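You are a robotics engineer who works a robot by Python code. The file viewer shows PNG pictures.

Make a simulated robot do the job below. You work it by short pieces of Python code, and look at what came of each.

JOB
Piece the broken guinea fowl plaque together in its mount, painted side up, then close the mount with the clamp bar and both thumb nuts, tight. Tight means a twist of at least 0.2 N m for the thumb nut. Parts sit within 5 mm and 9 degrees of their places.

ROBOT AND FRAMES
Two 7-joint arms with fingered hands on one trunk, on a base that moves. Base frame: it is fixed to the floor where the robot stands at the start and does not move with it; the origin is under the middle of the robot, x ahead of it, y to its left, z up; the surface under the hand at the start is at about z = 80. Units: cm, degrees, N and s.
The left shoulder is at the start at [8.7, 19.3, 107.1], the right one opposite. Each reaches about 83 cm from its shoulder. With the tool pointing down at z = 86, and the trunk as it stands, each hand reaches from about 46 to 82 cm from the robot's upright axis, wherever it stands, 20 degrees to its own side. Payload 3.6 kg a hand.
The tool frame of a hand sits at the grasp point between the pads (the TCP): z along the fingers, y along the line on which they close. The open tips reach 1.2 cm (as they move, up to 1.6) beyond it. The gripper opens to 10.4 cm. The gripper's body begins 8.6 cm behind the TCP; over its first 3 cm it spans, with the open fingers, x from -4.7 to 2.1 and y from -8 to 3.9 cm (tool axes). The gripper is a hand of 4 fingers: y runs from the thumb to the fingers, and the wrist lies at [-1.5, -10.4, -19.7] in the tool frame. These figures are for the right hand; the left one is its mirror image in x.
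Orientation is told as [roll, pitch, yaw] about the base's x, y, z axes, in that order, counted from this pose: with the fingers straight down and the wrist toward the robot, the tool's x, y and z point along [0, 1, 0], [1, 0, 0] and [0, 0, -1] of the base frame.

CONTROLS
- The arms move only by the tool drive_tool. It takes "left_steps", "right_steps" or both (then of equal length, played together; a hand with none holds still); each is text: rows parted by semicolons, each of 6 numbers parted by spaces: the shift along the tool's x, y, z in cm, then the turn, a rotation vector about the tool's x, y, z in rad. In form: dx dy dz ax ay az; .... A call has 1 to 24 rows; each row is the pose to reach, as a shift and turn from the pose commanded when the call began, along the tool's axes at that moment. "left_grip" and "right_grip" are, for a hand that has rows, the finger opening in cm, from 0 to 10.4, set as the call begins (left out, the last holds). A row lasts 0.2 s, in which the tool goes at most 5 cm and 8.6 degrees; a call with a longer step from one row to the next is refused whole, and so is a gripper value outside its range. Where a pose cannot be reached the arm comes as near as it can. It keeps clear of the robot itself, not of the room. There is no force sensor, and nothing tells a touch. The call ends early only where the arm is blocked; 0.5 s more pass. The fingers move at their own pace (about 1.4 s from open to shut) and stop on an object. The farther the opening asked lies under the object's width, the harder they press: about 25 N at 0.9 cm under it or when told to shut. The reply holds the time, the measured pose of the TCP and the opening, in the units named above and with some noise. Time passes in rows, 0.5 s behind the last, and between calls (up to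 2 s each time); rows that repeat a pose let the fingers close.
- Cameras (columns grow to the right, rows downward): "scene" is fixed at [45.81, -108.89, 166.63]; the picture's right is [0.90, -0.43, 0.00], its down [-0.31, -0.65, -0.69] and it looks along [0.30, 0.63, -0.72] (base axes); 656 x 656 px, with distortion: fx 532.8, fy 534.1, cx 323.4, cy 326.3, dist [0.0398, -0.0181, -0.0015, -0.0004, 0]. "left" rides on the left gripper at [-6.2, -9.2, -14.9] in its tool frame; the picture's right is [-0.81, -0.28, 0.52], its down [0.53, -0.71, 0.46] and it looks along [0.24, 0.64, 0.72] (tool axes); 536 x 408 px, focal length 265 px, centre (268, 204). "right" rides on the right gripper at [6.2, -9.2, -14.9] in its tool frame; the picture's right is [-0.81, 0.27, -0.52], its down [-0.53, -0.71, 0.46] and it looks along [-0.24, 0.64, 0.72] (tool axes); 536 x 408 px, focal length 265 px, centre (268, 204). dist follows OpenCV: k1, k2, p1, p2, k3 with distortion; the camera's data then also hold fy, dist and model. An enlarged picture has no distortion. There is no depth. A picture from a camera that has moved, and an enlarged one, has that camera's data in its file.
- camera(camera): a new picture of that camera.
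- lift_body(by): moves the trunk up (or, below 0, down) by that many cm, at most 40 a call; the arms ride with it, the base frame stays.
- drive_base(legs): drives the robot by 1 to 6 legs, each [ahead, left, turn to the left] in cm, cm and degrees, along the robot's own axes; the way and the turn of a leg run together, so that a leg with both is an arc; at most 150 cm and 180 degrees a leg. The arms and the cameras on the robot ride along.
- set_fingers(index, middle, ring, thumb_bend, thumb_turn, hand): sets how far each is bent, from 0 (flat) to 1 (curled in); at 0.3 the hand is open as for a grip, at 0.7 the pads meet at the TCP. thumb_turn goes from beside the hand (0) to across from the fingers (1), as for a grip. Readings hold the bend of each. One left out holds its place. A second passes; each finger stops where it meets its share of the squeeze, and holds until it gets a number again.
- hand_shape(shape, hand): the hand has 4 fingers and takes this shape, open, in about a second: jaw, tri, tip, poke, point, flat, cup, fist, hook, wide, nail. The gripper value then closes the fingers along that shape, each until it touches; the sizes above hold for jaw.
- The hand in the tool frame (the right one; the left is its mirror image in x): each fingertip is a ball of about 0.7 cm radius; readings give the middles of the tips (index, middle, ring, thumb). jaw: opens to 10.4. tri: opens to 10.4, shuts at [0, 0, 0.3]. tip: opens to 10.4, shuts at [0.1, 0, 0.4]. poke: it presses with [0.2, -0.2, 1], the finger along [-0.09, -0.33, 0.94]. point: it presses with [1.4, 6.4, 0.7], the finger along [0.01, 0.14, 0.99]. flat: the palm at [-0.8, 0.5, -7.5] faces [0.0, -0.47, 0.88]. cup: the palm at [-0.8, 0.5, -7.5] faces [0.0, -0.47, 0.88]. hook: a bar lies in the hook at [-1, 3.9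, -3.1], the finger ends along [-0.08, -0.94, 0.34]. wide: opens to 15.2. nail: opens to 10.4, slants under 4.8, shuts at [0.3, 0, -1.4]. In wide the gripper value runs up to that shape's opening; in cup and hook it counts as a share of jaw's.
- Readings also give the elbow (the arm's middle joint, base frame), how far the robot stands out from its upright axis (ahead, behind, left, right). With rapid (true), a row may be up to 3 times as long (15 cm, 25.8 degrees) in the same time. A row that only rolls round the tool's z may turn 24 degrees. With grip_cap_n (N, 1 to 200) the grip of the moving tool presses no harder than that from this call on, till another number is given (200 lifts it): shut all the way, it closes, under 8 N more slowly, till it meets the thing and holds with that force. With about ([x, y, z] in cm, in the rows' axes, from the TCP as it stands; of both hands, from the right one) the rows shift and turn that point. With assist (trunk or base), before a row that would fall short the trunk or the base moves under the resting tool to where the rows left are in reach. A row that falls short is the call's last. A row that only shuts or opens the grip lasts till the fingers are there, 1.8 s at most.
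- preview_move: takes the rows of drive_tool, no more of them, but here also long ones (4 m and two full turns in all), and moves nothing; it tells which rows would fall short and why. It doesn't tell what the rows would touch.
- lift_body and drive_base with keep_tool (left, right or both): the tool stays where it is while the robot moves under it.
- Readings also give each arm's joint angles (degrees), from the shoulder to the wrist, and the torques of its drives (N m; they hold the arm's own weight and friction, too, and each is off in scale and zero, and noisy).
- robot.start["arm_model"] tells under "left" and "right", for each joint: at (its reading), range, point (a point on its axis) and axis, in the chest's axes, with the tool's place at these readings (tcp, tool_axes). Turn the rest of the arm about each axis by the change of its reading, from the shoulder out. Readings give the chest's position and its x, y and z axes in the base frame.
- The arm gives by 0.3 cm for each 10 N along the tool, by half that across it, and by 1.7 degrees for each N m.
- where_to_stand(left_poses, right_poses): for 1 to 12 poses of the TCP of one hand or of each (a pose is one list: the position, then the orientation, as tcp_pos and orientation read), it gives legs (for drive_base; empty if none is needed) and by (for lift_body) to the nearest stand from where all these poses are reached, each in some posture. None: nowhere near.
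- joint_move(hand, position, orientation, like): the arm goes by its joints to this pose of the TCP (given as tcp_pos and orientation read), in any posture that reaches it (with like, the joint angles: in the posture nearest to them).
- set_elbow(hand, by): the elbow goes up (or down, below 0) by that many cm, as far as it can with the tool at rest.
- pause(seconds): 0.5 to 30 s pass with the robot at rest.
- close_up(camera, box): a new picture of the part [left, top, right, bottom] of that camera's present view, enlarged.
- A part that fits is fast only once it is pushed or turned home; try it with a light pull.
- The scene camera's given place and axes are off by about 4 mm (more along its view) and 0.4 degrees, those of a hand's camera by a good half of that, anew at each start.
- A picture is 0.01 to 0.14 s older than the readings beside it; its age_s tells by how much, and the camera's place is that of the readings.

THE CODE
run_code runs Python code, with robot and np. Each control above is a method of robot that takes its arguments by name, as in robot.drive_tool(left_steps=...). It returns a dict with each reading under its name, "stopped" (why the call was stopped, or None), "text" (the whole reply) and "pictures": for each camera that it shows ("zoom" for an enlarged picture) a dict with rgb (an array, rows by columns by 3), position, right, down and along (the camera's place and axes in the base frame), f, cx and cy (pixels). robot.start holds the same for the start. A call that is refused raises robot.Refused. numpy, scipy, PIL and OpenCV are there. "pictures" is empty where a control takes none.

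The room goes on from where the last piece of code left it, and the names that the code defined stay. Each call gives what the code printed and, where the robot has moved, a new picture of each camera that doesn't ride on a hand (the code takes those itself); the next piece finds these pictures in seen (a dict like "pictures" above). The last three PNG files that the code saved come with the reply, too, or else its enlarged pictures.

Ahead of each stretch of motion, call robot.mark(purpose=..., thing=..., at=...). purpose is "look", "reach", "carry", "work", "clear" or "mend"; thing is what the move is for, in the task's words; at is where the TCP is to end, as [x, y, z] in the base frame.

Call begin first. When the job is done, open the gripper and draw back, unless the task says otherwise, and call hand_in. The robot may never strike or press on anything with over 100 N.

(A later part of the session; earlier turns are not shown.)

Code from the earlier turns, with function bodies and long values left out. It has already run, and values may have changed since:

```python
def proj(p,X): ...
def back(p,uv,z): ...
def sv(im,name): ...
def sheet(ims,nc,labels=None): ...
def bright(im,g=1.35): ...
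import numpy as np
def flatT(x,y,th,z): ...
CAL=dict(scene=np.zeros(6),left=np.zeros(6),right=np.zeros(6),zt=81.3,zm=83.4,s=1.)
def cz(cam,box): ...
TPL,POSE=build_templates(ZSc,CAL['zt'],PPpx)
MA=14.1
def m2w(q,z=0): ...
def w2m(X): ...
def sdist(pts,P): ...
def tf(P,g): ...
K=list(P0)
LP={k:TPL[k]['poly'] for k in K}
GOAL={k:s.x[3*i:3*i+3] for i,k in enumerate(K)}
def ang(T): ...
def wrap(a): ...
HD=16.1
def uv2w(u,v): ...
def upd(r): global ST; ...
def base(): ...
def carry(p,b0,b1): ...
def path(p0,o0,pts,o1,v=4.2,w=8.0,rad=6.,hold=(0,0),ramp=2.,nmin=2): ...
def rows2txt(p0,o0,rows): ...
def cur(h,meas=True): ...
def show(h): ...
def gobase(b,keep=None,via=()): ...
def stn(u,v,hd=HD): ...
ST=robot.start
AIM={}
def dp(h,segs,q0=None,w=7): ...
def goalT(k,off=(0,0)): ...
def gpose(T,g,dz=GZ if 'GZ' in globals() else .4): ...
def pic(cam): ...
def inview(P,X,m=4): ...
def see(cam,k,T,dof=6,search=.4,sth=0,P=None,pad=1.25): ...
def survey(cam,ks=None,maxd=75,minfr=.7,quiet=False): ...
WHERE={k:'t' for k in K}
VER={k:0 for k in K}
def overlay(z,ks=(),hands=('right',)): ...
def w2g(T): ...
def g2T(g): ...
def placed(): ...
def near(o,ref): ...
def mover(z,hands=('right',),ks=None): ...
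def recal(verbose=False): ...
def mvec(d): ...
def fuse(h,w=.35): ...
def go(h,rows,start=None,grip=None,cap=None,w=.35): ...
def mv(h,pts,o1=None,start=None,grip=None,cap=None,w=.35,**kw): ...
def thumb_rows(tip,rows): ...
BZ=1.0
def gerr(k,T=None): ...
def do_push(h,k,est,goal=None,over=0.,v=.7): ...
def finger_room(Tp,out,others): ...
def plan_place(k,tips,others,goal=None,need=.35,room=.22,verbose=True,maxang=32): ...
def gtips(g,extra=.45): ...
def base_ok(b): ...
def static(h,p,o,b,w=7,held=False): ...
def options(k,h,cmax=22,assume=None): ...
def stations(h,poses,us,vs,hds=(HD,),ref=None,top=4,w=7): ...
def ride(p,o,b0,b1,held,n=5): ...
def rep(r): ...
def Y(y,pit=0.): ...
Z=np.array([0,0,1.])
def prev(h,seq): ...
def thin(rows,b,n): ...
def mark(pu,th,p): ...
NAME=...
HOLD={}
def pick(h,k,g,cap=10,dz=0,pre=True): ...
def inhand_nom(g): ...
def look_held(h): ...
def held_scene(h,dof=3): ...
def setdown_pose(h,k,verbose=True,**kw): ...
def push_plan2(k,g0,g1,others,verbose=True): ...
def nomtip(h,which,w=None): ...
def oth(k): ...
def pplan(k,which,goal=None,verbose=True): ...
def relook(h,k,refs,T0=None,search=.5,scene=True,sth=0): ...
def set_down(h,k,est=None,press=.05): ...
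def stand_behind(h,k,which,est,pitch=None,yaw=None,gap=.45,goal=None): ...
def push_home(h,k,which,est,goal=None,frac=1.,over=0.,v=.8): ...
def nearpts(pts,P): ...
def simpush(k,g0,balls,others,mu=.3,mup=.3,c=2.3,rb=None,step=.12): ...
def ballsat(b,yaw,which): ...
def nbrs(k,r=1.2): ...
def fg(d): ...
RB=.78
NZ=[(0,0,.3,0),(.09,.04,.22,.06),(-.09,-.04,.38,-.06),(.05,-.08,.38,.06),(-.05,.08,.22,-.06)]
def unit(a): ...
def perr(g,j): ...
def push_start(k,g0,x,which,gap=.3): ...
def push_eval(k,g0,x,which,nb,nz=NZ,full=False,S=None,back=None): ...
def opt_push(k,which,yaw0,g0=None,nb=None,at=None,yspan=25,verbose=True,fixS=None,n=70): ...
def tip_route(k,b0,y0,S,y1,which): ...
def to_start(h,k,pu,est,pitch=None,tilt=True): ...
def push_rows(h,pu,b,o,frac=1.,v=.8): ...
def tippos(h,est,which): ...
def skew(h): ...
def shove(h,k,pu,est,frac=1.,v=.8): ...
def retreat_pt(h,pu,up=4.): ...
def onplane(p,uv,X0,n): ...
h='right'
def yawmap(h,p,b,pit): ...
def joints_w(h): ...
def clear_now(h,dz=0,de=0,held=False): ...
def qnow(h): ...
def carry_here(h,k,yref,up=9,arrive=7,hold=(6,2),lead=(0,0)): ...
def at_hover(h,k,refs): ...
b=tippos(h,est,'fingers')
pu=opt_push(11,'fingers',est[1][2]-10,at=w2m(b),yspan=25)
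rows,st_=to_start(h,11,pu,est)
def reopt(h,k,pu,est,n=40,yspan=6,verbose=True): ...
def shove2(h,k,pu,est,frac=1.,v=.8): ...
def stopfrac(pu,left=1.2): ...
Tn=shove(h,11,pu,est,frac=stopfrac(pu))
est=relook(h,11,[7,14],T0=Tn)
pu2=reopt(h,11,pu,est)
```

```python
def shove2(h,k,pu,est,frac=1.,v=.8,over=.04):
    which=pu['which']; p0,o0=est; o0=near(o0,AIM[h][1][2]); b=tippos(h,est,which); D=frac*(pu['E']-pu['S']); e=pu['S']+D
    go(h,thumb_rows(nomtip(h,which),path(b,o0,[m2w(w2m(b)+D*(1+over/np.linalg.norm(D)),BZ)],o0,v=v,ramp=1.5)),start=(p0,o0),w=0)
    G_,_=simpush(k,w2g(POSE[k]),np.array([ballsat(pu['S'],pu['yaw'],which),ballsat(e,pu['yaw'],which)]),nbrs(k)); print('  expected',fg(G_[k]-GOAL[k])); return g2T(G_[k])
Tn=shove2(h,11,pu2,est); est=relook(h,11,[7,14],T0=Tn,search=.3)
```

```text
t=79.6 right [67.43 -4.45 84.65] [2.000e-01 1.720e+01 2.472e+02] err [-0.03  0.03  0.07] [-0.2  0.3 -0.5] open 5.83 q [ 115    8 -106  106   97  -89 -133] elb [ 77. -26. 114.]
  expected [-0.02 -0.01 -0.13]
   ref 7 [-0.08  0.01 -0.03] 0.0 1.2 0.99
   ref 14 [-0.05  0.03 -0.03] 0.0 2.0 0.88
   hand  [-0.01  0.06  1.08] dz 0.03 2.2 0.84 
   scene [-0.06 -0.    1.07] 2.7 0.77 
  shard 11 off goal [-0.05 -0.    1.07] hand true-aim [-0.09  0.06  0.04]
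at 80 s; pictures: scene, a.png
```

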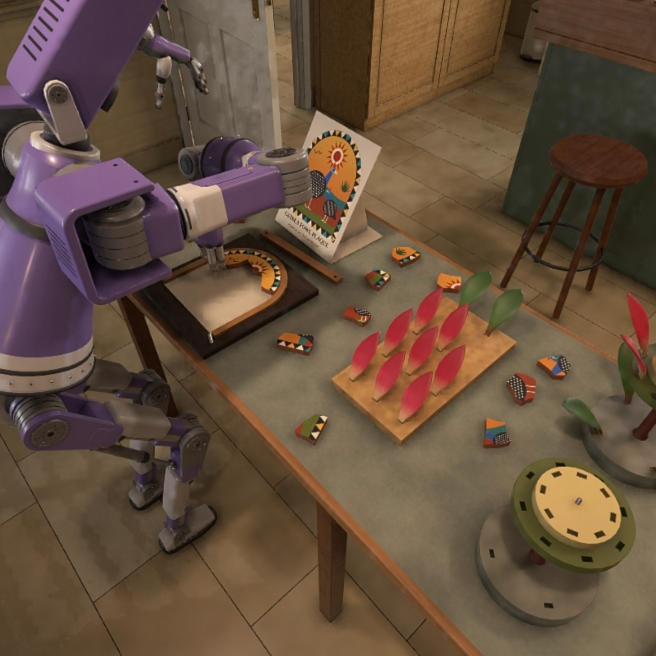

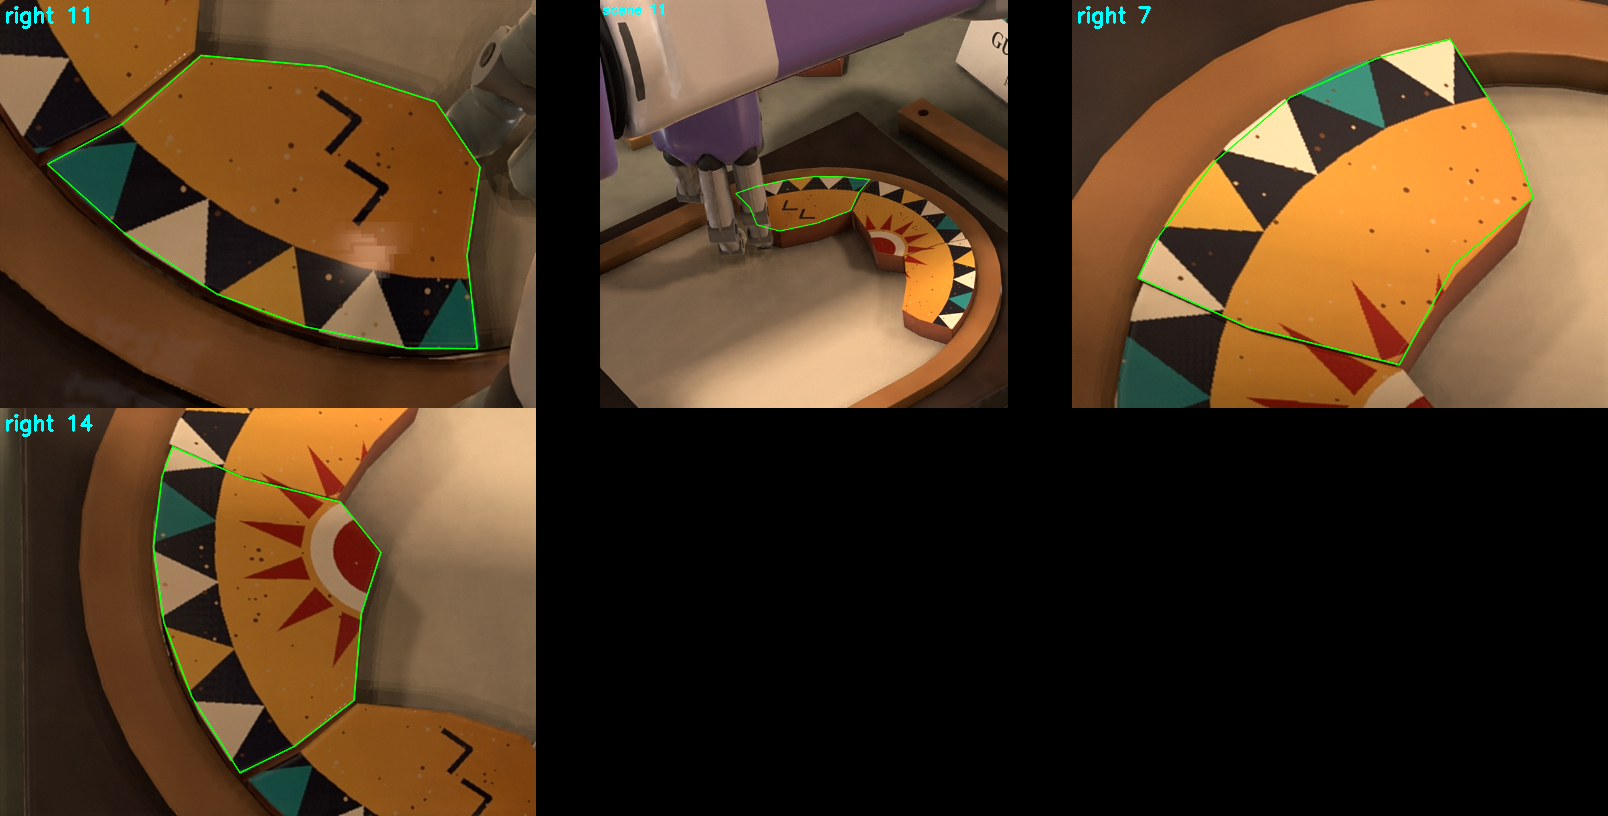

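```python
PU={h:pu2}
def cand(k,h,us,vs,us2,vs2,cmax=20,hds=(HD,),only=None):
    op=options(k,h,cmax); out={}
    for o_ in op:
        a=wrap(o_['g']['a']-90); out[a]=o_
        if o_['hc']<0 or (only and a not in only): continue
        dy=abs(wrap(o_['yq']-MA-o_['pl']['a'])); pit=-18 if dy<=90 else 18; pg=gpose(goalT(k),o_['g'])[0]
        print(a,'thumb' if pit<0 else 'fingers','pick',stations(h,[(o_['pp'],[0,0,o_['yp']]),(o_['pp']+[0,0,8],[0,0,o_['yp']])],us,vs,hds,ref=base(),top=3,w=o_['g']['wmax']+1.9),
          '\n      place',stations(h,[(o_['pq'],[0,0,o_['yq']]),(o_['pq']+Z,[0,pit,o_['yq']]),(pg+Z,[0,pit,o_['yq']])],us2,vs2,hds,ref=base(),top=4))
    return out
OP=cand(12,'right',(33,37),range(-45,-19,5),range(13,34,4),range(-45,-19,5))
```

```text
a= 160 c= 9 w=5.4 | pick yaw(rel)  117 hand clear -0.2 | place yaw  158 push dir   5 dist 3.1 gap 0.98 side 0.42 normal 18
a=-100 c=14 w=4.6 | pick yaw(rel) -143 hand clear 0.6 | place yaw -102 push dir  42 dist 3.1 gap 1.69 side 0.73 normal 10
a= -15 c= 6 w=5.4 | pick yaw(rel)  -58 hand clear -0.5 | place yaw  -17 push dir   5 dist 2.9 gap 0.91 side 0.42 normal 18
a=  80 c=12 w=4.7 | pick yaw(rel)   37 hand clear 0.5 | place yaw   78 push dir  45 dist 3.4 gap 1.75 side 0.68 normal 13
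-100 fingers pick [] 
      place [(17, 33, -30, 16.1), (13, 29, -30, 16.1), (11, 29, -25, 16.1), (11, 33, -25, 16.1)]
80 thumb pick [(7, 33, -35, 16.1), (7, 33, -40, 16.1), (7, 33, -45, 16.1)] 
      place [(27, 21, -25, 16.1), (20, 25, -30, 16.1), (28, 21, -30, 16.1), (28, 21, -20, 16.1)]
at 80 s; pictures: none, as the robot has not moved
```

```python
def reach_for(h,k,g,b1,yref,zh=7,zt=None,up=5,extra=1.9,after=(),hold=(3,0),go_=True,via=()):
    b0=base(); same=b1 is None; b1=b0 if same else b1; pp,yp=gpose(POSE[k],g); yp=yref+wrap(yp-yref); p0,o0=AIM[h]
    hov=carry(pp+Z*zh,b1,b0); oh=Y(yp+b0[2]-b1[2]); pts=[retreat_pt(h,PU[h],up)] if PU.get(h) else []
    pts+=list(via)
    if zt: pts+=[np.r_[hov[:2],zt]]
    A_=path(p0,o0,pts+[hov],oh,hold=hold,rad=8); segs=[(A_,b0,False)]+([] if same else ride(hov,oh,b0,b1,False))+[(path(pp+Z*zh,Y(yp),[pp],Y(yp)),b1,False)]
    r=dp(h,segs,qnow(h),w=g['wmax']+extra); rep(r)
    ok=prev(h,thin(A_,b0,min(len(A_),10))+[(pp,Y(yp),b1)]+[(pp+Z*8,Y(yp),b1)]*bool(after)+list(after))
    if not(ok and r and r['clear'][0]>.3): raise RuntimeError('reach not clear')
    if not go_: return
    mark('reach',NAME[k],pp); go(h,A_,grip=min(10.4,g['wmax']+extra)); PU[h]=None
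    if not same: gobase(b1); fuse(h,.6)
    print(clear_now(h),clear_now(h,-zh,-zh*.6)); survey(h,[j for j in K if WHERE[j]=='t'],minfr=.55,maxd=45); scene_mount(); sv(overlay(pic(h),[k],(h,)),'b.png')
def scene_mount(ks=None):
    out=[]
    for j in ks or placed():
        s=see('scene',j,POSE[j],dof=3,search=.2)
        if s and s['fr']>.7 and s['e']<4 and np.linalg.norm(s['T'][1]-POSE[j][1])<.8:
            POSE[j]=s['T']; VER[j]+=1; out.append('%d %s'%(j,gerr(j).tolist()))
    print('  in the mount (scene):','; '.join(out))
def down_pick(h,k,g,dz=-.1,cap=10):
    pp,yp=gpose(POSE[k],g); fuse(h,.4)
    if AIM[h][0][2]-pp[2]>3: mv(h,[pp+Z*3.5,pp+Z*2],near(Y(yp),AIM[h][1][2]),v=2.5,rad=2)
    c=clear_now(h,-2,-2)
    if min(c[0].values())<.2 or min(c[1].values())<0: raise RuntimeError(str(c))
    return pick(h,k,g,dz=dz,cap=cap)
o_=OP[80]; g=o_['g']; b2=stn(22,-28)
reach_for(h,12,g,stn(33,-34),55,zh=13,after=[(o_['pq']+Z*12,Y(o_['yq']),b2),(o_['pq'],Y(o_['yq']),b2),(o_['pq']+Z,Y(o_['yq'],-18),b2)])
```

```text
cost 17 margin 19 clear 0.5 board psi [100, 105, 105, 105, 105, 105, 100, 100, 95, 90, 90, 90, 90, 90, 90, 90, 90, 90, 90, 90] end q [99, 38, -83, 39, 113, -48, -51]
  preview: ok
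t=86.2 right [108.51 -27.79  94.43] [ 0.1  0.  54. ] err [ 0.2  -0.17 -0.02] [0.1 0.  0. ] open 6.87 q [ 119   44 -101   51  121  -52  -41] elb [ 76. -46. 117.]
t=87.9 base [ 40.99 -23.45  15.7 ] uv [ 32.9 -33.9] aim [ 41.1 -23.5  16.1]
({'petal': 7.2, 'board': 10.9, 'stand': 22.8, 'card': 21.1}, {'petal': 16.7, 'board': 26.2, 'stand': 22.8, 'card': 29.5}) ({'petal': 1.5, 'board': 0.5, 'stand': 22.8, 'card': 23.2}, {'petal': 5.4, 'board': 14.7, 'stand': 22.8, 'card': 27.4})
right 10(-0.11,-0.14,dz-0.07,0.1|0.96) 12(-0.11,-0.10,dz-0.06,0.0|0.98)
  in the mount (scene): 7 [-0.04, 0.14, -0.27]
at 88 s; pictures: scene, b.png
```

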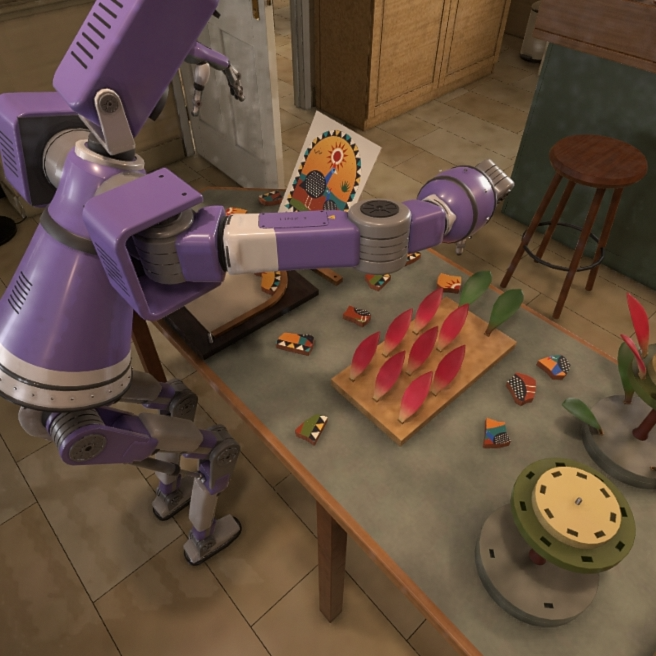

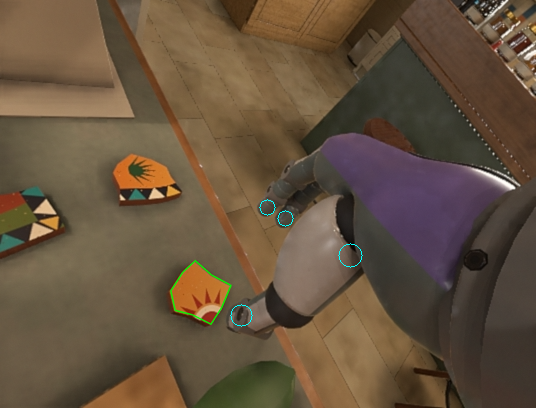

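```python
recal()
G=down_pick(h,12,g)
```

```text
t=89.6 right [114.31 -34.58  83.41] [ 0.2  0.  53.6] err [-0.    0.39 -0.04] [0.2 0.  0. ] open 6.87 q [104  39 -94  41 122 -46 -51] elb [ 82. -50. 111.]
  shard seen off by [-0.    0.13  0.02] 0.1 1.3 0.74
t=90.7 right [114.4  -34.96  81.35] [-0.3 -0.1 53.5] err [ 0.09  0.12 -0.04] [-0.2 -0.1 -0. ] open 6.87 q [102  37 -92  37 123 -46 -54] elb [ 82. -49. 110.]
  open: pos [ 0.13 -0.08 -0.19] tilt [-0.5 -0.1] yaw -169.7 wanted [-0.    0.02] 2.2 0.71
t=92.6 right [114.41 -34.97  81.34] [-0.3 -0.1 53.5] err [ 0.1   0.11 -0.05] [-0.2 -0.1 -0. ] open 4.03 q [102  37 -93  37 123 -46 -54] elb [ 82. -49. 110.]
[[0.81, 2.73, 0.4], [-0.91, 2.48, 0.33], [-2.42, -0.72, -6.19], [0.0, -2.98, 0.34]]
  held: pos [ 0.13 -0.22 -0.11] tilt [-1.  -1.2] yaw -168.6 2.1 0.64 width 4.65
at 93 s; pictures: scene, a.png
```

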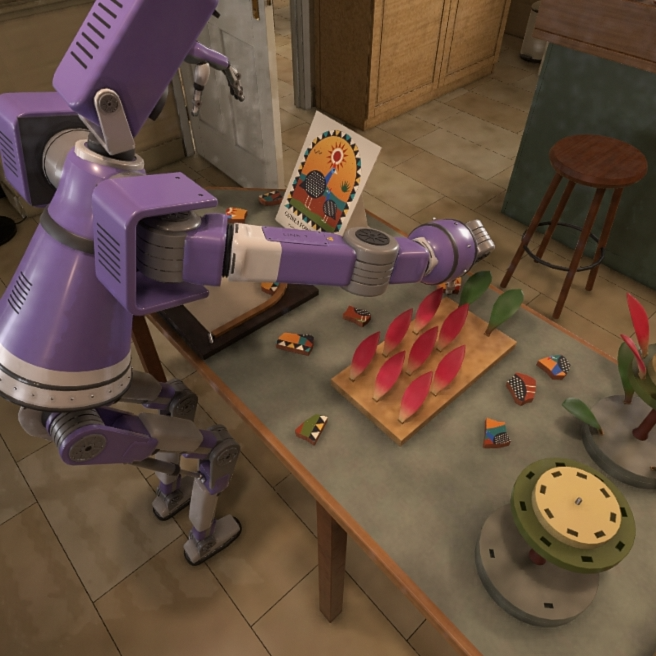

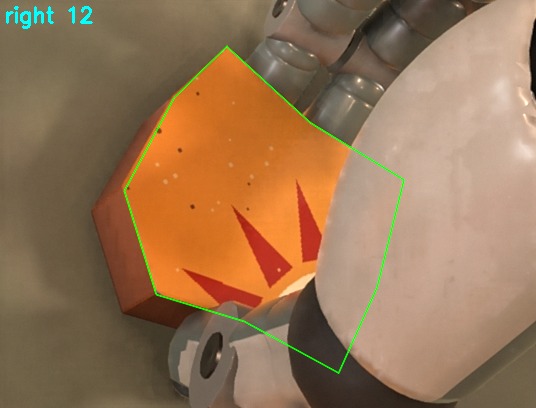

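```python
def carry_far(h,k,yref,b2,up=11,zh=7,hold=(8,0),lead=(0,0),via=()):
    fuse(h,.4); pq,oq=setdown_pose(h,k); oq=near(oq,yref); p0,o0=AIM[h]; b1=base()
    hm=carry(pq+Z*zh,b2,b1); om=oq+[0,0,b1[2]-b2[2]]; C_=path(p0,o0,[p0+Z*up+[lead[0],lead[1],0]]+list(via)+[hm],om,hold=hold,rad=8)
    r=dp(h,[(C_,b1,True)]+ride(hm,om,b1,b2,True)+[(path(pq+Z*zh,oq,[pq],oq),b2,True)],qnow(h)); rep(r)
    if not prev(h,thin(C_,b1,min(20,len(C_)))+[(pq,oq,b2)]) or r is None or r['clear'][0]<.3: raise RuntimeError('carry not clear')
    mark('carry',NAME[k],pq); go(h,C_); gobase(b2); mv(h,[pq+Z*3.5,pq+Z*2],near(oq,AIM[h][1][2]),v=2.5,rad=2,w=.5)
import inspect
_src=None
def reach_for(h,k,g,b1,yref,zh=7,zt=None,up=5,extra=1.9,after=(),hold=(3,0),go_=True,via=()):
    b0=base(); same=b1 is None; b1=b0 if same else b1; pp,yp=gpose(POSE[k],g); yp=yref+wrap(yp-yref); p0,o0=AIM[h]
    hov=carry(pp+Z*zh,b1,b0); oh=Y(yp+b0[2]-b1[2]); pts=[retreat_pt(h,PU[h],up)] if PU.get(h) else []
    pts+=list(via)
    if zt: pts+=[np.r_[hov[:2],zt]]
    A_=path(p0,o0,pts+[hov],oh,hold=hold,rad=8); segs=[(A_,b0,False)]+([] if same else ride(hov,oh,b0,b1,False))+[(path(pp+Z*zh,Y(yp),[pp],Y(yp)),b1,False)]
    r=dp(h,segs,qnow(h),w=g['wmax']+extra); rep(r)
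    ok=prev(h,thin(A_,b0,min(len(A_),10))+[(pp,Y(yp),b1)]+[(pp+Z*8,Y(yp),b1)]*bool(after)+list(after))
    if not(ok and r and r['clear'][0]>.3): raise RuntimeError('reach not clear')
    if not go_: return
    mark('reach',NAME[k],pp); go(h,A_,grip=min(10.4,g['wmax']+extra)); PU[h]=None
    if not same: gobase(b1)
    print(clear_now(h),clear_now(h,-zh,-zh*.6)); survey(h,[j for j in K if WHERE[j]=='t'],minfr=.55,maxd=45); scene_mount(); sv(overlay(pic(h),[k],(h,)),'b.png')
def down_pick(h,k,g,dz=-.15,cap=10):
    pp,yp=gpose(POSE[k],g)
    if AIM[h][0][2]-pp[2]>3: mv(h,[pp+Z*3.5,pp+Z*2],near(Y(yp),AIM[h][1][2]),v=2.5,rad=2)
    c=clear_now(h,-2,-2)
    if min(c[0].values())<.2 or min(c[1].values())<0: raise RuntimeError(str(c))
    return pick(h,k,g,dz=dz,cap=cap)
p0=AIM[h][0]
carry_far(h,12,95,b2,up=12,zh=9,lead=(0,1),via=[np.r_[uv2w(80,-52),95]])
est=at_hover(h,12,[7,14,11])
```

```text
set-down: dir 45 dist 3.35 gap 1.77 side 0.69 normal 13
  cost 15 margin 19 clear 0.5 board psi [95, 90, 90, 90, 90, 90, 90, 90, 90, 90, 90, 90, 90, 90, 90, 90, 90, 90, 90, 90, 90, 90, 90, 90] end q [98, 48, -95, 118, 73, -43, -6]
  preview: ok
t=96.0 right [ 80.87 -16.28  92.52] [ 0.1 -0.1 92.8] err [-0.07  0.09 -0.01] [ 0.1 -0.1  0.1] open 3.88 q [ 128   48 -111  124   89  -38   -2] elb [ 81. -55. 120.]
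t=97.6 base [ 28.91 -21.06  16.4 ] uv [ 21.9 -28.3] aim [ 28.9 -20.8  16.1]
t=99.2 right [ 68.56 -13.51  85.55] [ 0.  -0.1 92.8] err [-0.23 -0.09  0.02] [ 0.  -0.1 -0.3] open 3.94 q [ 119   46 -116  121   77  -32    1] elb [ 70. -51. 116.]
  held: pos [ 0.07 -0.04  0.16] tilt [-1.4 -2.9] yaw -167.5 2.1 0.6 open 3.94
   ref 7 [ 0.1   0.17 -0.06] 1.5 0.74
  true-aim [-0.01  0.12 -0.05]
at 99 s; pictures: scene, a.png, b.png
```

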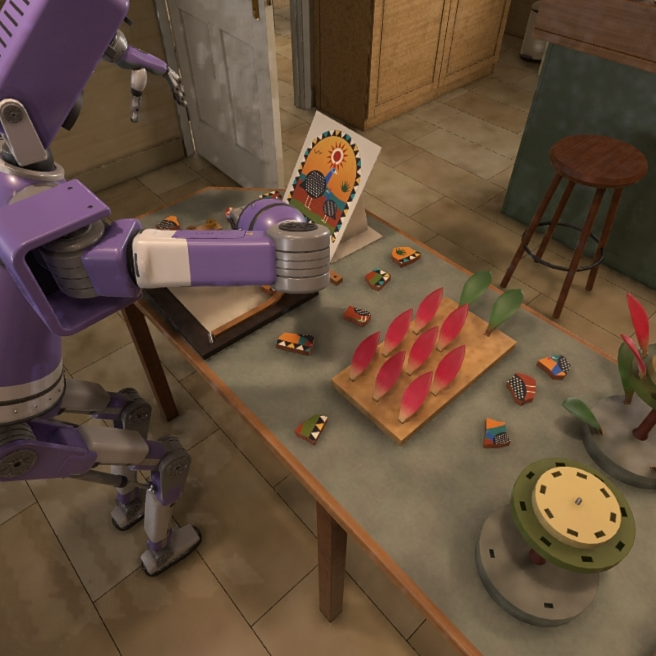

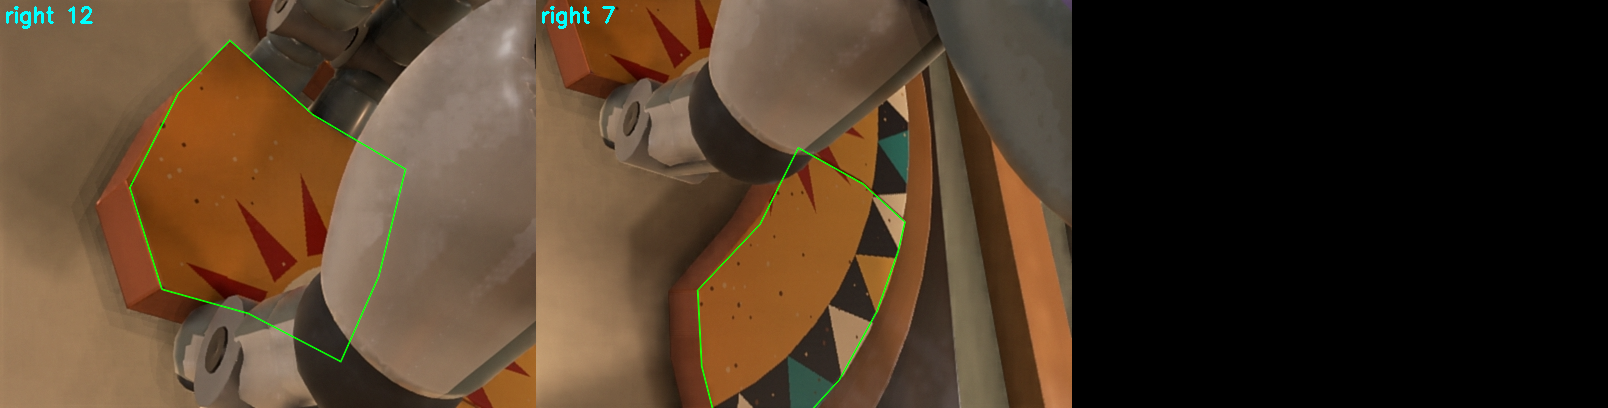

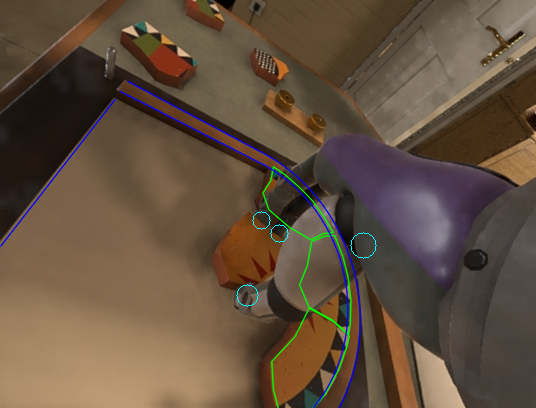

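```python
def place_push(h,k,est,which,refs,dyaw=0,yspan=20,press=.12):
    set_down(h,k,est,press=press); mark('work',NAME[k]+': push it home',m2w(GOAL[k][:2],2.5))
    est=relook(h,k,refs); return aim_push(h,k,est,which,refs,dyaw,yspan)
def aim_push(h,k,est,which,refs,dyaw=0,yspan=20):
    pu=opt_push(k,which,near(est[1],AIM[h][1][2])[2]+dyaw,at=w2m(tippos(h,est,which)),yspan=yspan)
    if pu['c']>.45: LAST.update(est=est,pu=pu); raise RuntimeError('no good push')
    LAST.update(est=est,pu=pu); rows,st_=to_start(h,k,pu,est); go(h,thumb_rows(nomtip(h,which),rows),start=st_,w=0)
    g0=w2g(POSE[k]); est=relook(h,k,refs,search=.3)
    if np.linalg.norm((w2g(POSE[k])-g0)*[1,1,2.5])>.15: print('  shard has moved since the plan'); pu=reopt(h,k,pu,est)
    fr=stopfrac(pu); Tn=shove(h,k,pu,est,frac=fr); est=relook(h,k,refs,T0=Tn); PU[h]=pu
    if fr<1: pu=reopt(h,k,pu,est); PU[h]=pu
    LAST.update(est=est,pu=pu); return est,pu,fr
def finish(h,k,refs,over=.04):
    Tn=shove2(h,k,LAST['pu'],LAST['est'],over=over); est=relook(h,k,refs,T0=Tn,search=.3); LAST['est']=est; return est
LAST={}
est,pu,fr=place_push(h,12,est,'thumb',[7,14,11])
```

```text
set-down: dir 42 dist 3.20 gap 1.79 side 0.74 normal 10
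t=100.4 right [ 68.63 -13.46  83.72] [ 0.   0.  92.2] err [-0.08  0.06 -0.  ] [ 0.  -0.   0.1] open 3.94 q [ 116   45 -116  119   74  -30    2] elb [ 70. -50. 115.]
t=101.7 right [ 68.72 -13.58  83.71] [ 0.   0.  92.2] err [ 0.01 -0.06 -0.01] [ 0.  -0.   0.1] open 5.32 q [ 117   45 -116  119   74  -30    2] elb [ 69. -50. 115.]
[[0.9, 3.41, 0.39], [-0.89, 3.35, 0.4], [-2.53, -0.69, -5.62], [0.04, -3.47, 0.33]]
   ref 7 [0.01 0.06 0.03] -0.2 1.6 0.62
   hand  [ 2.38 -2.58 -1.06] dz -0.11 2.2 0.68 
   scene [  2.3   -3.02 -65.96] 0.6 0.49 
  shard 12 off goal [  2.31  -2.95 -54.97] hand true-aim [-0.27 -0.04  0.03]
  push thumb: start [-0.47  9.33] end [-0.17 12.34] yaw 92.2 cost 3.67 -> [[2.61, -0.21, -55.2], [2.71, -0.21, -52.36], [2.61, -0.27, -55.85]] squeeze 0.00 {14: [-0.06, 0.2, 0.37]}
Traceback (most recent call last):
  File "code77", line 17, in <module>
    est,pu,fr=place_push(h,12,est,'thumb',[7,14,11])
              ~~~~~~~~~~^^^^^^^^^^^^^^^^^^^^^^^^^^^^
  File "code77", line 4, in place_push
    est=relook(h,k,refs); return aim_push(h,k,est,which,refs,dyaw,yspan)
                                 ~~~~~~~~^^^^^^^^^^^^^^^^^^^^^^^^^^^^^^^
  File "code77", line 7, in aim_push
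    if pu['c']>.45: LAST.update(est=est,pu=pu); raise RuntimeError('no good push')
                                                ^^^^^^^^^^^^^^^^^^^^^^^^^^^^^^^^^^
RuntimeError: no good push
at 102 s; pictures: scene, a.png
```

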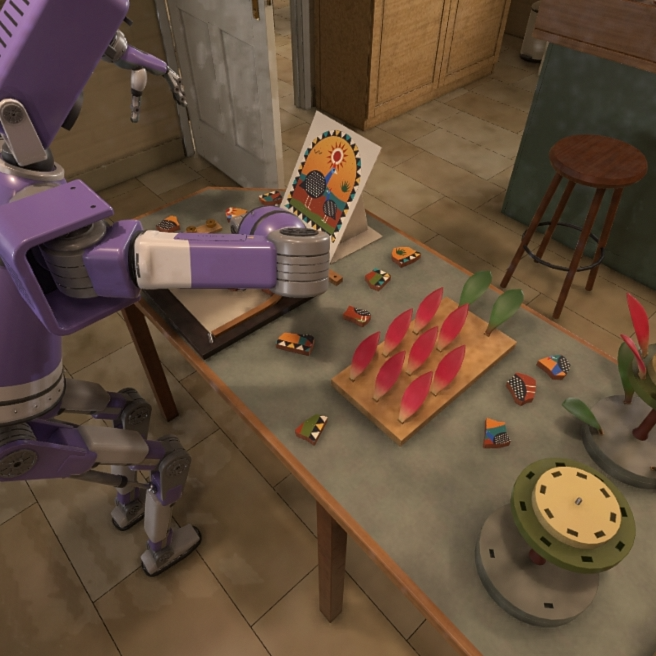

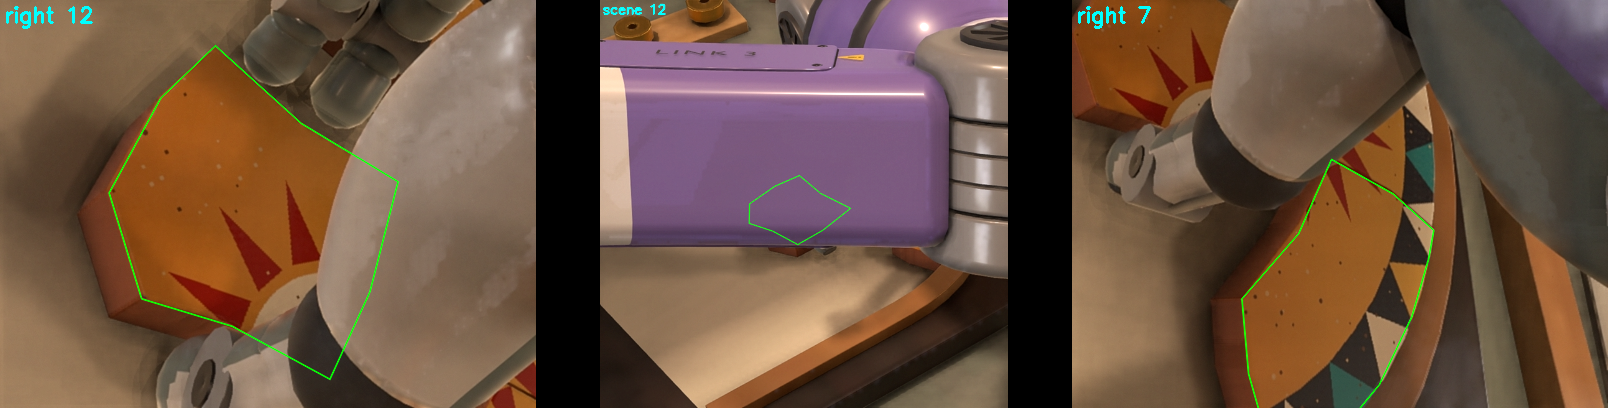

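```python
src=open('reg2.py').read().replace("    if dbg:\n","""    c=grab(x); gg=g/np.exp(np.log(g).mean()); good=e<.25
    a_=np.log(c*g+14)[good]; b_=lt[good]; a_=a_-a_.mean(0); b_=b_-b_.mean(0); ncc=(a_*b_).sum()/np.sqrt((a_*a_).sum()*(b_*b_).sum()+1e-9)
    if np.abs(np.log(gg)).max()>.55 or not ncc>.45 or abs(x[2])>np.radians(sth+12): return mk(x),99.,0.
    if dbg:
""")
open('reg2.py','w').write(src); exec(src)
src=open('obs.py').read().replace("        return ok\n    return m","""            if cam!=h:
                J=joints_w(h)
                for a,b,r in ((J[1],J[3],5.5),(J[3],J[3],6.5),(J[3],J[5],5.5)):
                    for s in np.linspace(0,1,10):
                        c=a+s*(b-a)-P['position']; al=d@c; ok&=~((np.linalg.norm(c-al[:,None]*d,axis=1)<r)&(al>0)&(al<L))
        return ok
    return m""")
open('obs.py','w').write(src); exec(src)
POSE[12]=HOLD[h]['T']; est=relook(h,12,[7,14,11])
est,pu,fr=aim_push(h,12,est,'thumb',[7,14,11])
```

```text
ref 7 [0.   0.06 0.03] -0.2 1.6 0.61
   hand  [ 2.35 -2.56 -0.95] dz -0.17 2.3 0.68 
  shard 12 off goal [ 2.34 -2.58 -1.1 ] hand true-aim [ 0.01 -0.01  0.01]
  push thumb: start [ 2.72 10.65] end [ 0.24 13.46] yaw 92.2 cost 0.13 -> [[-0.01, -0.01, -0.01], [-0.05, -0.08, 1.79], [0.05, 0.06, -1.82]] squeeze 0.00 {}
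t=103.6 right [ 66.05 -13.81  84.49] [  0.2 -18.2  91.9] err [ 0.04 -0.09 -0.05] [ 0.2  0.1 -0.2] open 5.35 q [ 106   57 -113  124   71  -12   -7] elb [ 66. -56. 112.]
   ref 7 [-0.15  0.04 -0.06] 0.0 1.8 0.67
Traceback (most recent call last):
  File "code78", line 17, in <module>
    est,pu,fr=aim_push(h,12,est,'thumb',[7,14,11])
              ~~~~~~~~^^^^^^^^^^^^^^^^^^^^^^^^^^^^
  File "code77", line 9, in aim_push
    g0=w2g(POSE[k]); est=relook(h,k,refs,search=.3)
                         ~~~~~~^^^^^^^^^^^^^^^^^^^^
RuntimeError: shard not seen
at 104 s; pictures: scene, a.png
```

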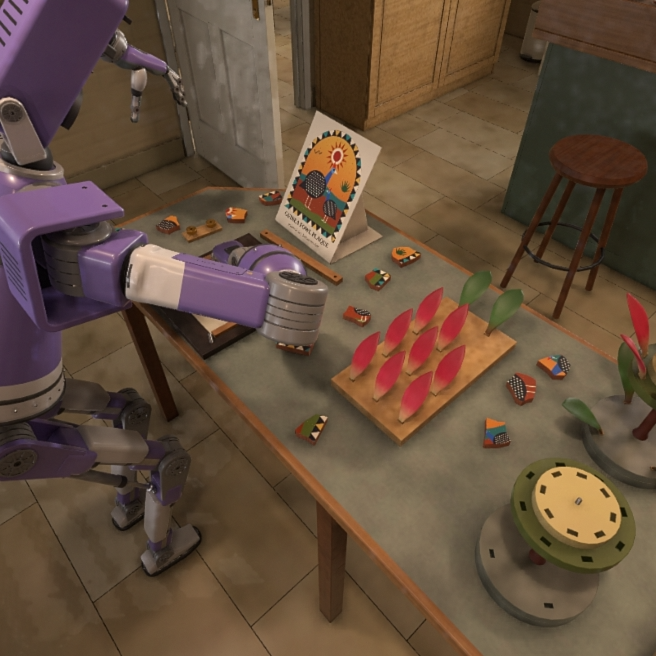

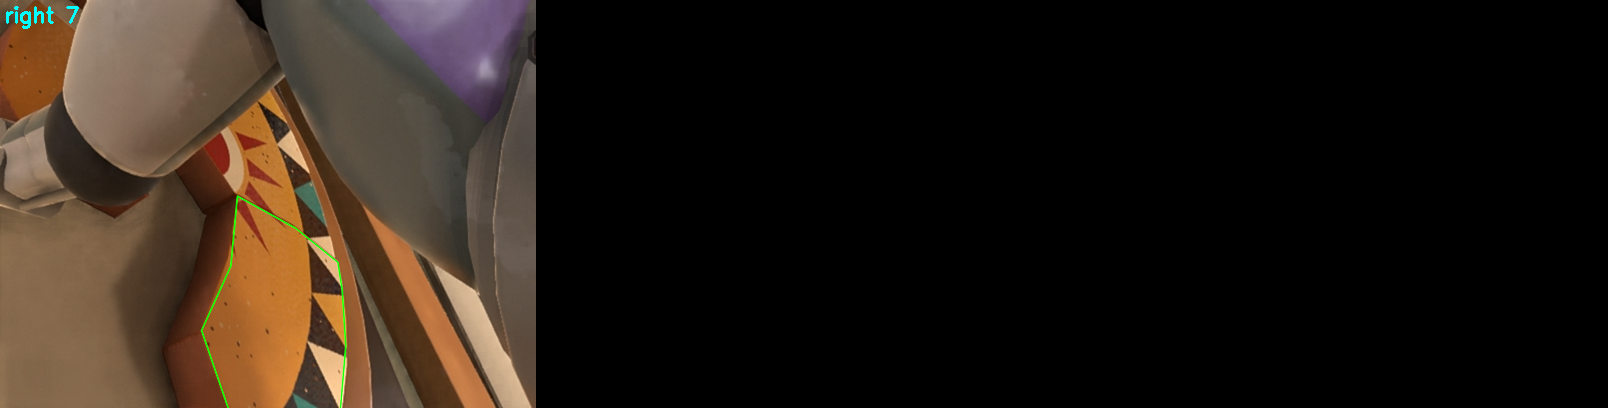

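```python
P=pic('left'); sv(mover(P,('right',)),'b.png'); sv(bright(overlay(cz(h,[170,150,380,350]),[12,7,14,11]),1.5),'a.png')
for j in (12,11,14,7):
    s=see('left',j,POSE[j],P=P) if inview(P,POSE[j][1][None]) else None
    print(j,s and ((s['T'][1]-POSE[j][1]).round(2),round(s['e'],1),round(s['fr'],2)))
```

```text
12 None
11 (array([-0.01, -0.13, -0.06]), 1.7, 0.92)
14 (array([-0.08, -0.1 ,  0.05]), 3.0, 0.83)
7 None
at 104 s; pictures: b.png, a.png
```

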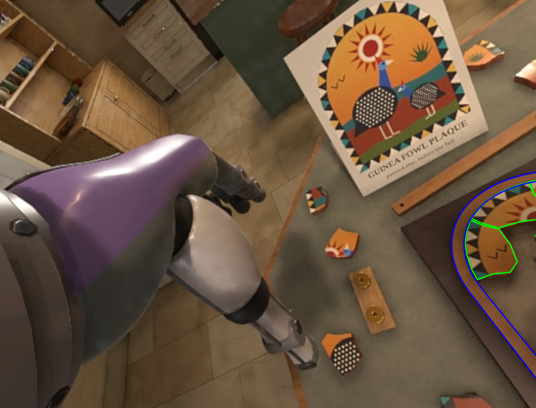

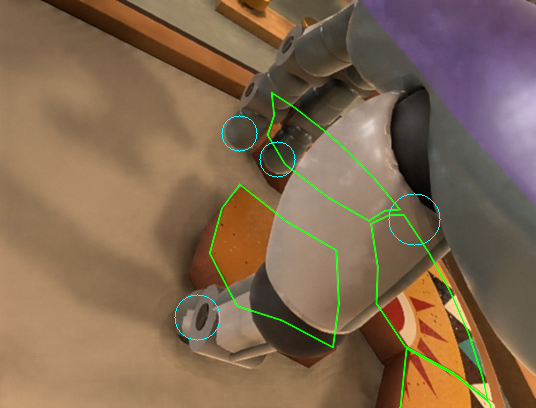

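```python
def refoff(cam,P,refs,ims,tag=''):
    ds=[];ws=[];das=[]
    for j in refs:
        if not inview(P,POSE[j][1][None],15): continue
        s=see(cam,j,POSE[j],P=P,search=.2)
        if s is None or s['fr']<.3 or s['e']>6.5: continue
        d=POSE[j][1]-back(s['z'],proj(s['z'],s['T'][1]),(POSE[j][1][2]+s['T'][1][2])/2)
        print('   %sref'%tag,j,d.round(2),round(wrap(ang(POSE[j])-ang(s['T'])),1),round(s['e'],1),round(s['fr'],2))
        if np.linalg.norm(d)<.7: ds.append(d); das.append(wrap(ang(POSE[j])-ang(s['T']))); ws.append(s['fr']); ims.append(s['im'])
    return ds,ws,das
def relook(h,k,refs,T0=None,search=.5,scene=True,sth=0,other=False):
    T0=T0 or POSE[k]; P=pic(h); p,o=cur(h); ims=[]; refs=[j for j in refs if j!=k]
    ds,ws,das=refoff(h,P,refs,ims); okf=lambda s,f,e: s is not None and s['fr']>f and s['e']<e and abs(s['T'][1][2]-CAL['zm'])<.6 and np.linalg.norm(s['T'][1]-T0[1])<search+.9
    s=see(h,k,T0,P=P,search=search,sth=sth); s2=see('scene',k,(T0[0],np.r_[T0[1][:2],CAL['zm']]),dof=3,search=search,sth=sth) if scene else None
    okh,oks=okf(s,.25,7.5),okf(s2,.45,6); ext=None
    if s: print('   hand ',gerr(k,s['T']),'dz %.2f'%(s['T'][1][2]-CAL['zm']),round(s['e'],1),round(s['fr'],2),'' if okh else '(not used)'); ims.insert(0,s['im'])
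    if s2: print('   scene',gerr(k,s2['T']),round(s2['e'],1),round(s2['fr'],2),'' if oks else '(not used)'); ims.insert(1,s2['im'])
    if oks: ext=(s2['T'][1],ang(s2['T']))
    elif other or not okh:
        h2='left' if h=='right' else 'right'; P2=pic(h2)
        if inview(P2,T0[1][None],2):
            s3=see(h2,k,T0,P=P2,search=search,sth=sth,dof=4)
            if okf(s3,.4,6):
                d3,w3,a3=refoff(h2,P2,refs,[],h2+' ')
                if d3: ext=(back(s3['z'],proj(s3['z'],s3['T'][1]),(CAL['zm']+s3['T'][1][2])/2)+np.average(d3,0,w3),ang(s3['T'])+np.average(a3,0,w3)); ims.insert(0,s3['im']); print('   other',gerr(k,flatT(*ext[0][:2],ext[1],0)),round(s3['e'],1),round(s3['fr'],2))
    sv(bright(sheet(ims[:3],3),1.3) if ims else mover(P,(h,)),'a.png')
    if okh: X=back(s['z'],proj(s['z'],s['T'][1]),(CAL['zm']+s['T'][1][2])/2)
    if okh and ext: ds.append(ext[0]-X); ws.append(1.5); das.append(wrap(ext[1]-ang(s['T'])))
    ds.append((AIM[h][0]-p)*.4); das.append(0); ws.append(.15); d=np.average(ds,0,ws); da=np.average(das,0,ws)
    if okh and ext: c=(X+d+ext[0])/2; a=ext[1]+wrap(ang(s['T'])+da-ext[1])/2
    elif okh: c=X+d; a=ang(s['T'])+da
    elif ext: c,a=ext
    else: c,a=T0[1],ang(T0); print('   shard NOT SEEN, model only')
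    POSE[k]=flatT(c[0],c[1],a,CAL['zm']); VER[k]+=1; print('  shard',k,'off goal',gerr(k),'hand true-aim',(p+d-AIM[h][0]).round(2))
    return (p+d,o)
est=relook(h,12,[7,14,11],search=.2); pu=LAST['pu']
Tn=shove(h,12,pu,est,frac=1); PU[h]=pu; est=relook(h,12,[7,14,11],T0=Tn,search=.3); sv(bright(overlay(cz(h,[170,150,380,350]),[12,7,14,11]),1.5),'b.png')
```

```text
ref 7 [-0.15  0.04 -0.07] 0.0 1.8 0.68
   shard NOT SEEN, model only
  shard 12 off goal [ 2.34 -2.58 -1.1 ] hand true-aim [-0.08 -0.05 -0.1 ]
  tip along -0.10 across 0.07 height 0.90
t=105.2 right [ 68.34 -10.59  84.75] [  0.  -18.1  92.5] err [0.11 0.   0.12] [0.2 0.2 0.1] open 5.36 q [ 108   50 -114  118   79  -12  -11] elb [ 68. -53. 112.]
  expected [ 0.   -0.01  0.  ]
   ref 14 [0.08 0.22 0.01] 0.2 4.0 0.32
   hand  [-0.3   0.3  -1.51] dz -0.79 99.0 0.0 (not used)
   shard NOT SEEN, model only
  shard 12 off goal [ 0.   -0.01  0.  ] hand true-aim [0.15 0.16 0.11]
at 105 s; pictures: scene, a.png, b.png
```

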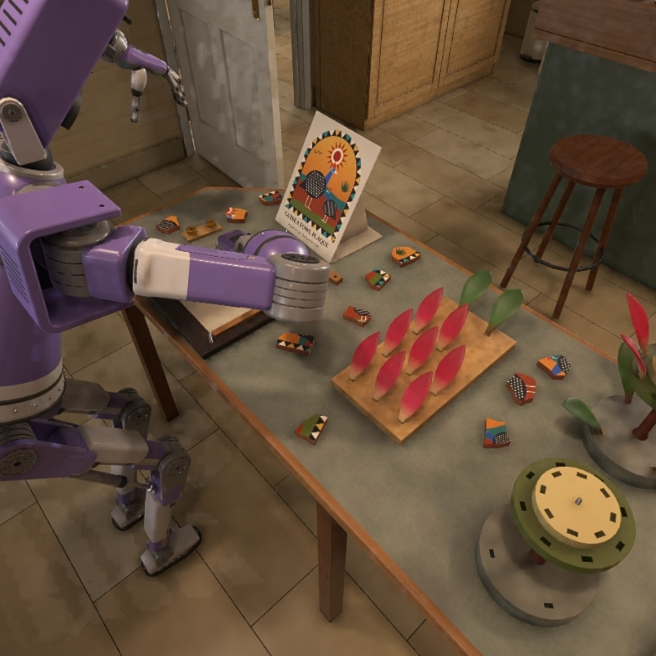

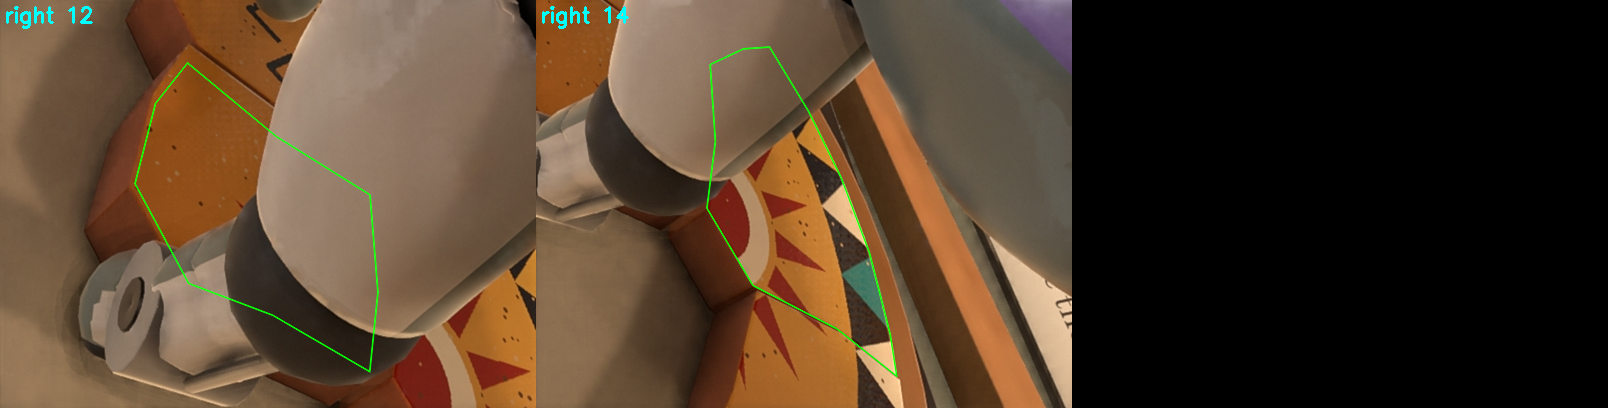

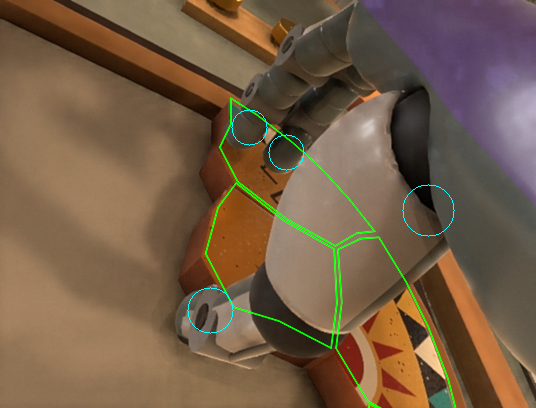

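```python
OP3=cand(3,'left',(18,22,26),(-34,-28),(14,18,22,26),(-40,-34,-28),only=(-110,-35))
g0=GOAL[3]+np.r_[OP3[-110]['pl']['off'],0]; print(OP3[-110]['pl'])
pu=opt_push(3,'fingers',-135,g0=g0,yspan=30)
b0=base(); print('left at goal  ',yawmap('left',m2w(GOAL[3][:2],2.5),b0,18)); print('left set-down ',yawmap('left',OP3[-110]['pq'],b0,0)); print('left pick',yawmap('left',OP3[-110]['pp'],b0,0))
OP6=cand(6,'right',(8,12,16,22),(-34,-28,-22),(4,8,12,16,22),(-34,-28,-22,-16),only=(-10,-80))
```

```text
a= 155 c= 8 w=5.1 | pick yaw(rel) -138 hand clear 8.0 | place yaw  153 push dir  15 dist 4.6 gap 1.73 side 0.36 normal 32
a=-110 c=11 w=5.4 | pick yaw(rel)  -43 hand clear 5.6 | place yaw -112 push dir  15 dist 4.7 gap 1.82 side 0.36 normal 32
a= -35 c= 7 w=5.0 | pick yaw(rel)   32 hand clear 9.5 | place yaw  -37 push dir  15 dist 4.6 gap 1.73 side 0.36 normal 32
a=  65 c=16 w=5.4 | pick yaw(rel)  132 hand clear 5.4 | place yaw   63 push dir  40 dist 4.4 gap 1.10 side 0.33 normal 31
-110 fingers pick [(28, 22, -28, 16.1), (28, 18, -28, 16.1), (28, 26, -28, 16.1)] 
      place [(28, 22, -28, 16.1), (28, 18, -28, 16.1), (28, 26, -28, 16.1), (28, 22, -34, 16.1)]
-35 thumb pick [(28, 22, -28, 16.1), (28, 18, -28, 16.1), (26, 26, -28, 16.1)] 
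      place [(26, 14, -28, 16.1), (20, 14, -34, 16.1), (19, 18, -28, 16.1), (17, 14, -40, 16.1)]
{'c': np.float64(0.9271718228648299), 'off': array([ 1.21644951, -4.53985138]), 'a': np.float64(15.0), 'd': np.float64(4.7), 'gap': np.float64(1.8155996264782712), 'side': np.float64(0.3563329328392741), 'na': np.float64(31.91949033167457)}
  push fingers: start [5.5  7.21] end [ 4.24 12.15] yaw -159.4 cost 0.11 -> [[0.02, -0.01, -0.18], [0.03, -0.01, 0.84], [-0.02, -0.02, -0.68]] squeeze 0.00 {}
left at goal    22  26  28  28  28  28  28  28  28  28  28  28  26  24  10  -1   8  21  22  26  28  28
left set-down   11  19  26  28  28  28  28  26  21  20  22  17  11   7   0  -1   6   8  11  19  26  28
left pick  -1  -1  -1  -1  -1  19  28  28  28  28  28  28  28  26  24  18  13   9  -1  -1  -1  -1
a= 100 c=12 w=4.1 | pick yaw(rel) -139 hand clear 9.1 | place yaw   98 push dir  48 dist 3.5 gap 1.82 side 0.56 normal 10
a= 165 c=12 w=7.4 | pick yaw(rel)  -74 hand clear 6.3 | place yaw  163 push dir  22 dist 3.1 gap 1.38 side 0.67 normal 13
a=-175 c=10 w=7.5 | pick yaw(rel)  -54 hand clear 7.1 | place yaw -177 push dir  10 dist 2.9 gap 0.72 side 0.42 normal  0
a= -80 c=10 w=4.2 | pick yaw(rel)   41 hand clear 9.6 | place yaw  -82 push dir  45 dist 3.2 gap 1.72 side 0.61 normal 12
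a= -10 c=10 w=7.4 | pick yaw(rel)  111 hand clear 5.7 | place yaw  -12 push dir  10 dist 3.1 gap 0.74 side 0.42 normal  0
-80 fingers pick [(26, 16, -28, 16.1), (22, 22, -22, 16.1), (21, 16, -34, 16.1)] 
      place [(15, 4, -16, 16.1), (13, 4, -22, 16.1), (10, 4, -28, 16.1), (8, 8, -28, 16.1)]
-10 thumb pick [(28, 22, -28, 16.1), (28, 22, -34, 16.1), (28, 16, -28, 16.1)] 
      place [(23, 4, -28, 16.1), (22, 4, -22, 16.1), (25, 4, -16, 16.1), (19, 4, -34, 16.1)]
at 105 s; pictures: none, as the robot has not moved
```

```python
def go2(rows,grips={}):
    n=max(len(r) for r in rows.values()); rows={h:list(r)+[r[-1]]*(n-len(r)) for h,r in rows.items()}; nch=-(-n//24); sz=-(-n//nch); st={h:AIM[h] for h in rows}
    for i in range(0,n,sz):
        kw={h+'_steps':rows2txt(*st[h],rows[h][i:i+sz]) for h in rows}; t=robot.preview_move(**kw)['text']
        if not t.startswith('every row'): raise RuntimeError(t)
        if i==0: kw.update({h+'_grip':round(float(w),2) for h,w in grips.items()})
        r=upd(robot.drive_tool(**kw)); st={h:rows[h][i:i+sz][-1] for h in rows}
        if r['stopped']: raise RuntimeError('stopped')
    for h in rows: AIM[h]=(np.array(st[h][0]),np.array(st[h][1])); show(h); fuse(h)
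g3=OP3[-110]['g']; g6=OP6[-10]['g']; p3,y3=gpose(POSE[3],g3); p6,y6=gpose(POSE[6],g6)
mark('reach',NAME[3],p3)
upd(robot.hand_shape(shape='tri',hand='left'))
AIM['left']=cur('left')
A_l=path(*AIM['left'],[p3+Z*14,p3+Z*5],near(Y(y3),AIM['left'][1][2]),rad=8,hold=(0,3))
A_r=path(*AIM['right'],[retreat_pt('right',PU['right'],6),p6+Z*11],near(Y(y6),AIM['right'][1][2]),hold=(2,0),rad=8,nmin=len(A_l))
rep(dp('left',[(A_l,None,False)],qnow('left'))); rep(dp('right',[(A_r,None,False)],qnow('right'))); print(len(A_l),len(A_r))
go2({'left':A_l,'right':A_r},{'left':g3['wmax']+1.9,'right':g6['wmax']+1.8}); PU['right']=None
scene_mount(); survey('left',minfr=.55,maxd=45); survey('right',minfr=.55,maxd=45)
sv(mover(pic('right'),('right',)),'a.png'); sv(overlay(pic('left'),[3],('left',)),'b.png')
```

```text
cost 11 margin 9 clear 7.7 card psi [65, 70, 75, 75, 75, 75, 75, 75, 75, 75] end q [83, 52, -61, 92, 76, -55, -11]
  cost 9 margin 22 clear 10.9 petal psi [100, 95, 95, 95, 95, 95, 95, 95, 95, 95] end q [115, 75, -96, 105, 124, -78, -87]
10 10
t=109.2 left [77.92 14.43 86.54] [  0.   -0.1 -26.9] err [0.1  0.05 0.09] [ 0.  -0.1 -0.1] open 7.6 q [ 77  49 -50  92  72 -60 -13] elb [ 41.  26. 104.]
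t=109.2 right [ 73.52 -36.32  92.45] [1.000e-01 0.000e+00 1.271e+02] err [-0.03  0.05 -0.  ] [0.1 0.  0.1] open 9.49 q [ 120   75 -101  106  125  -76  -88] elb [ 59. -63. 117.]
  in the mount (scene): 11 [-0.06, -0.0, 1.06]
left 3(-0.05,0.11,dz-0.06,0.0|0.90) 4?(0.56,-0.05,dz-0.23,-7.8|0.00)
right 6(0.01,0.05,dz0.14,-0.0|0.94) 7?(-2.55,0.27,dz-0.12,35.4|0.00)
at 109 s; pictures: scene, a.png, b.png
```

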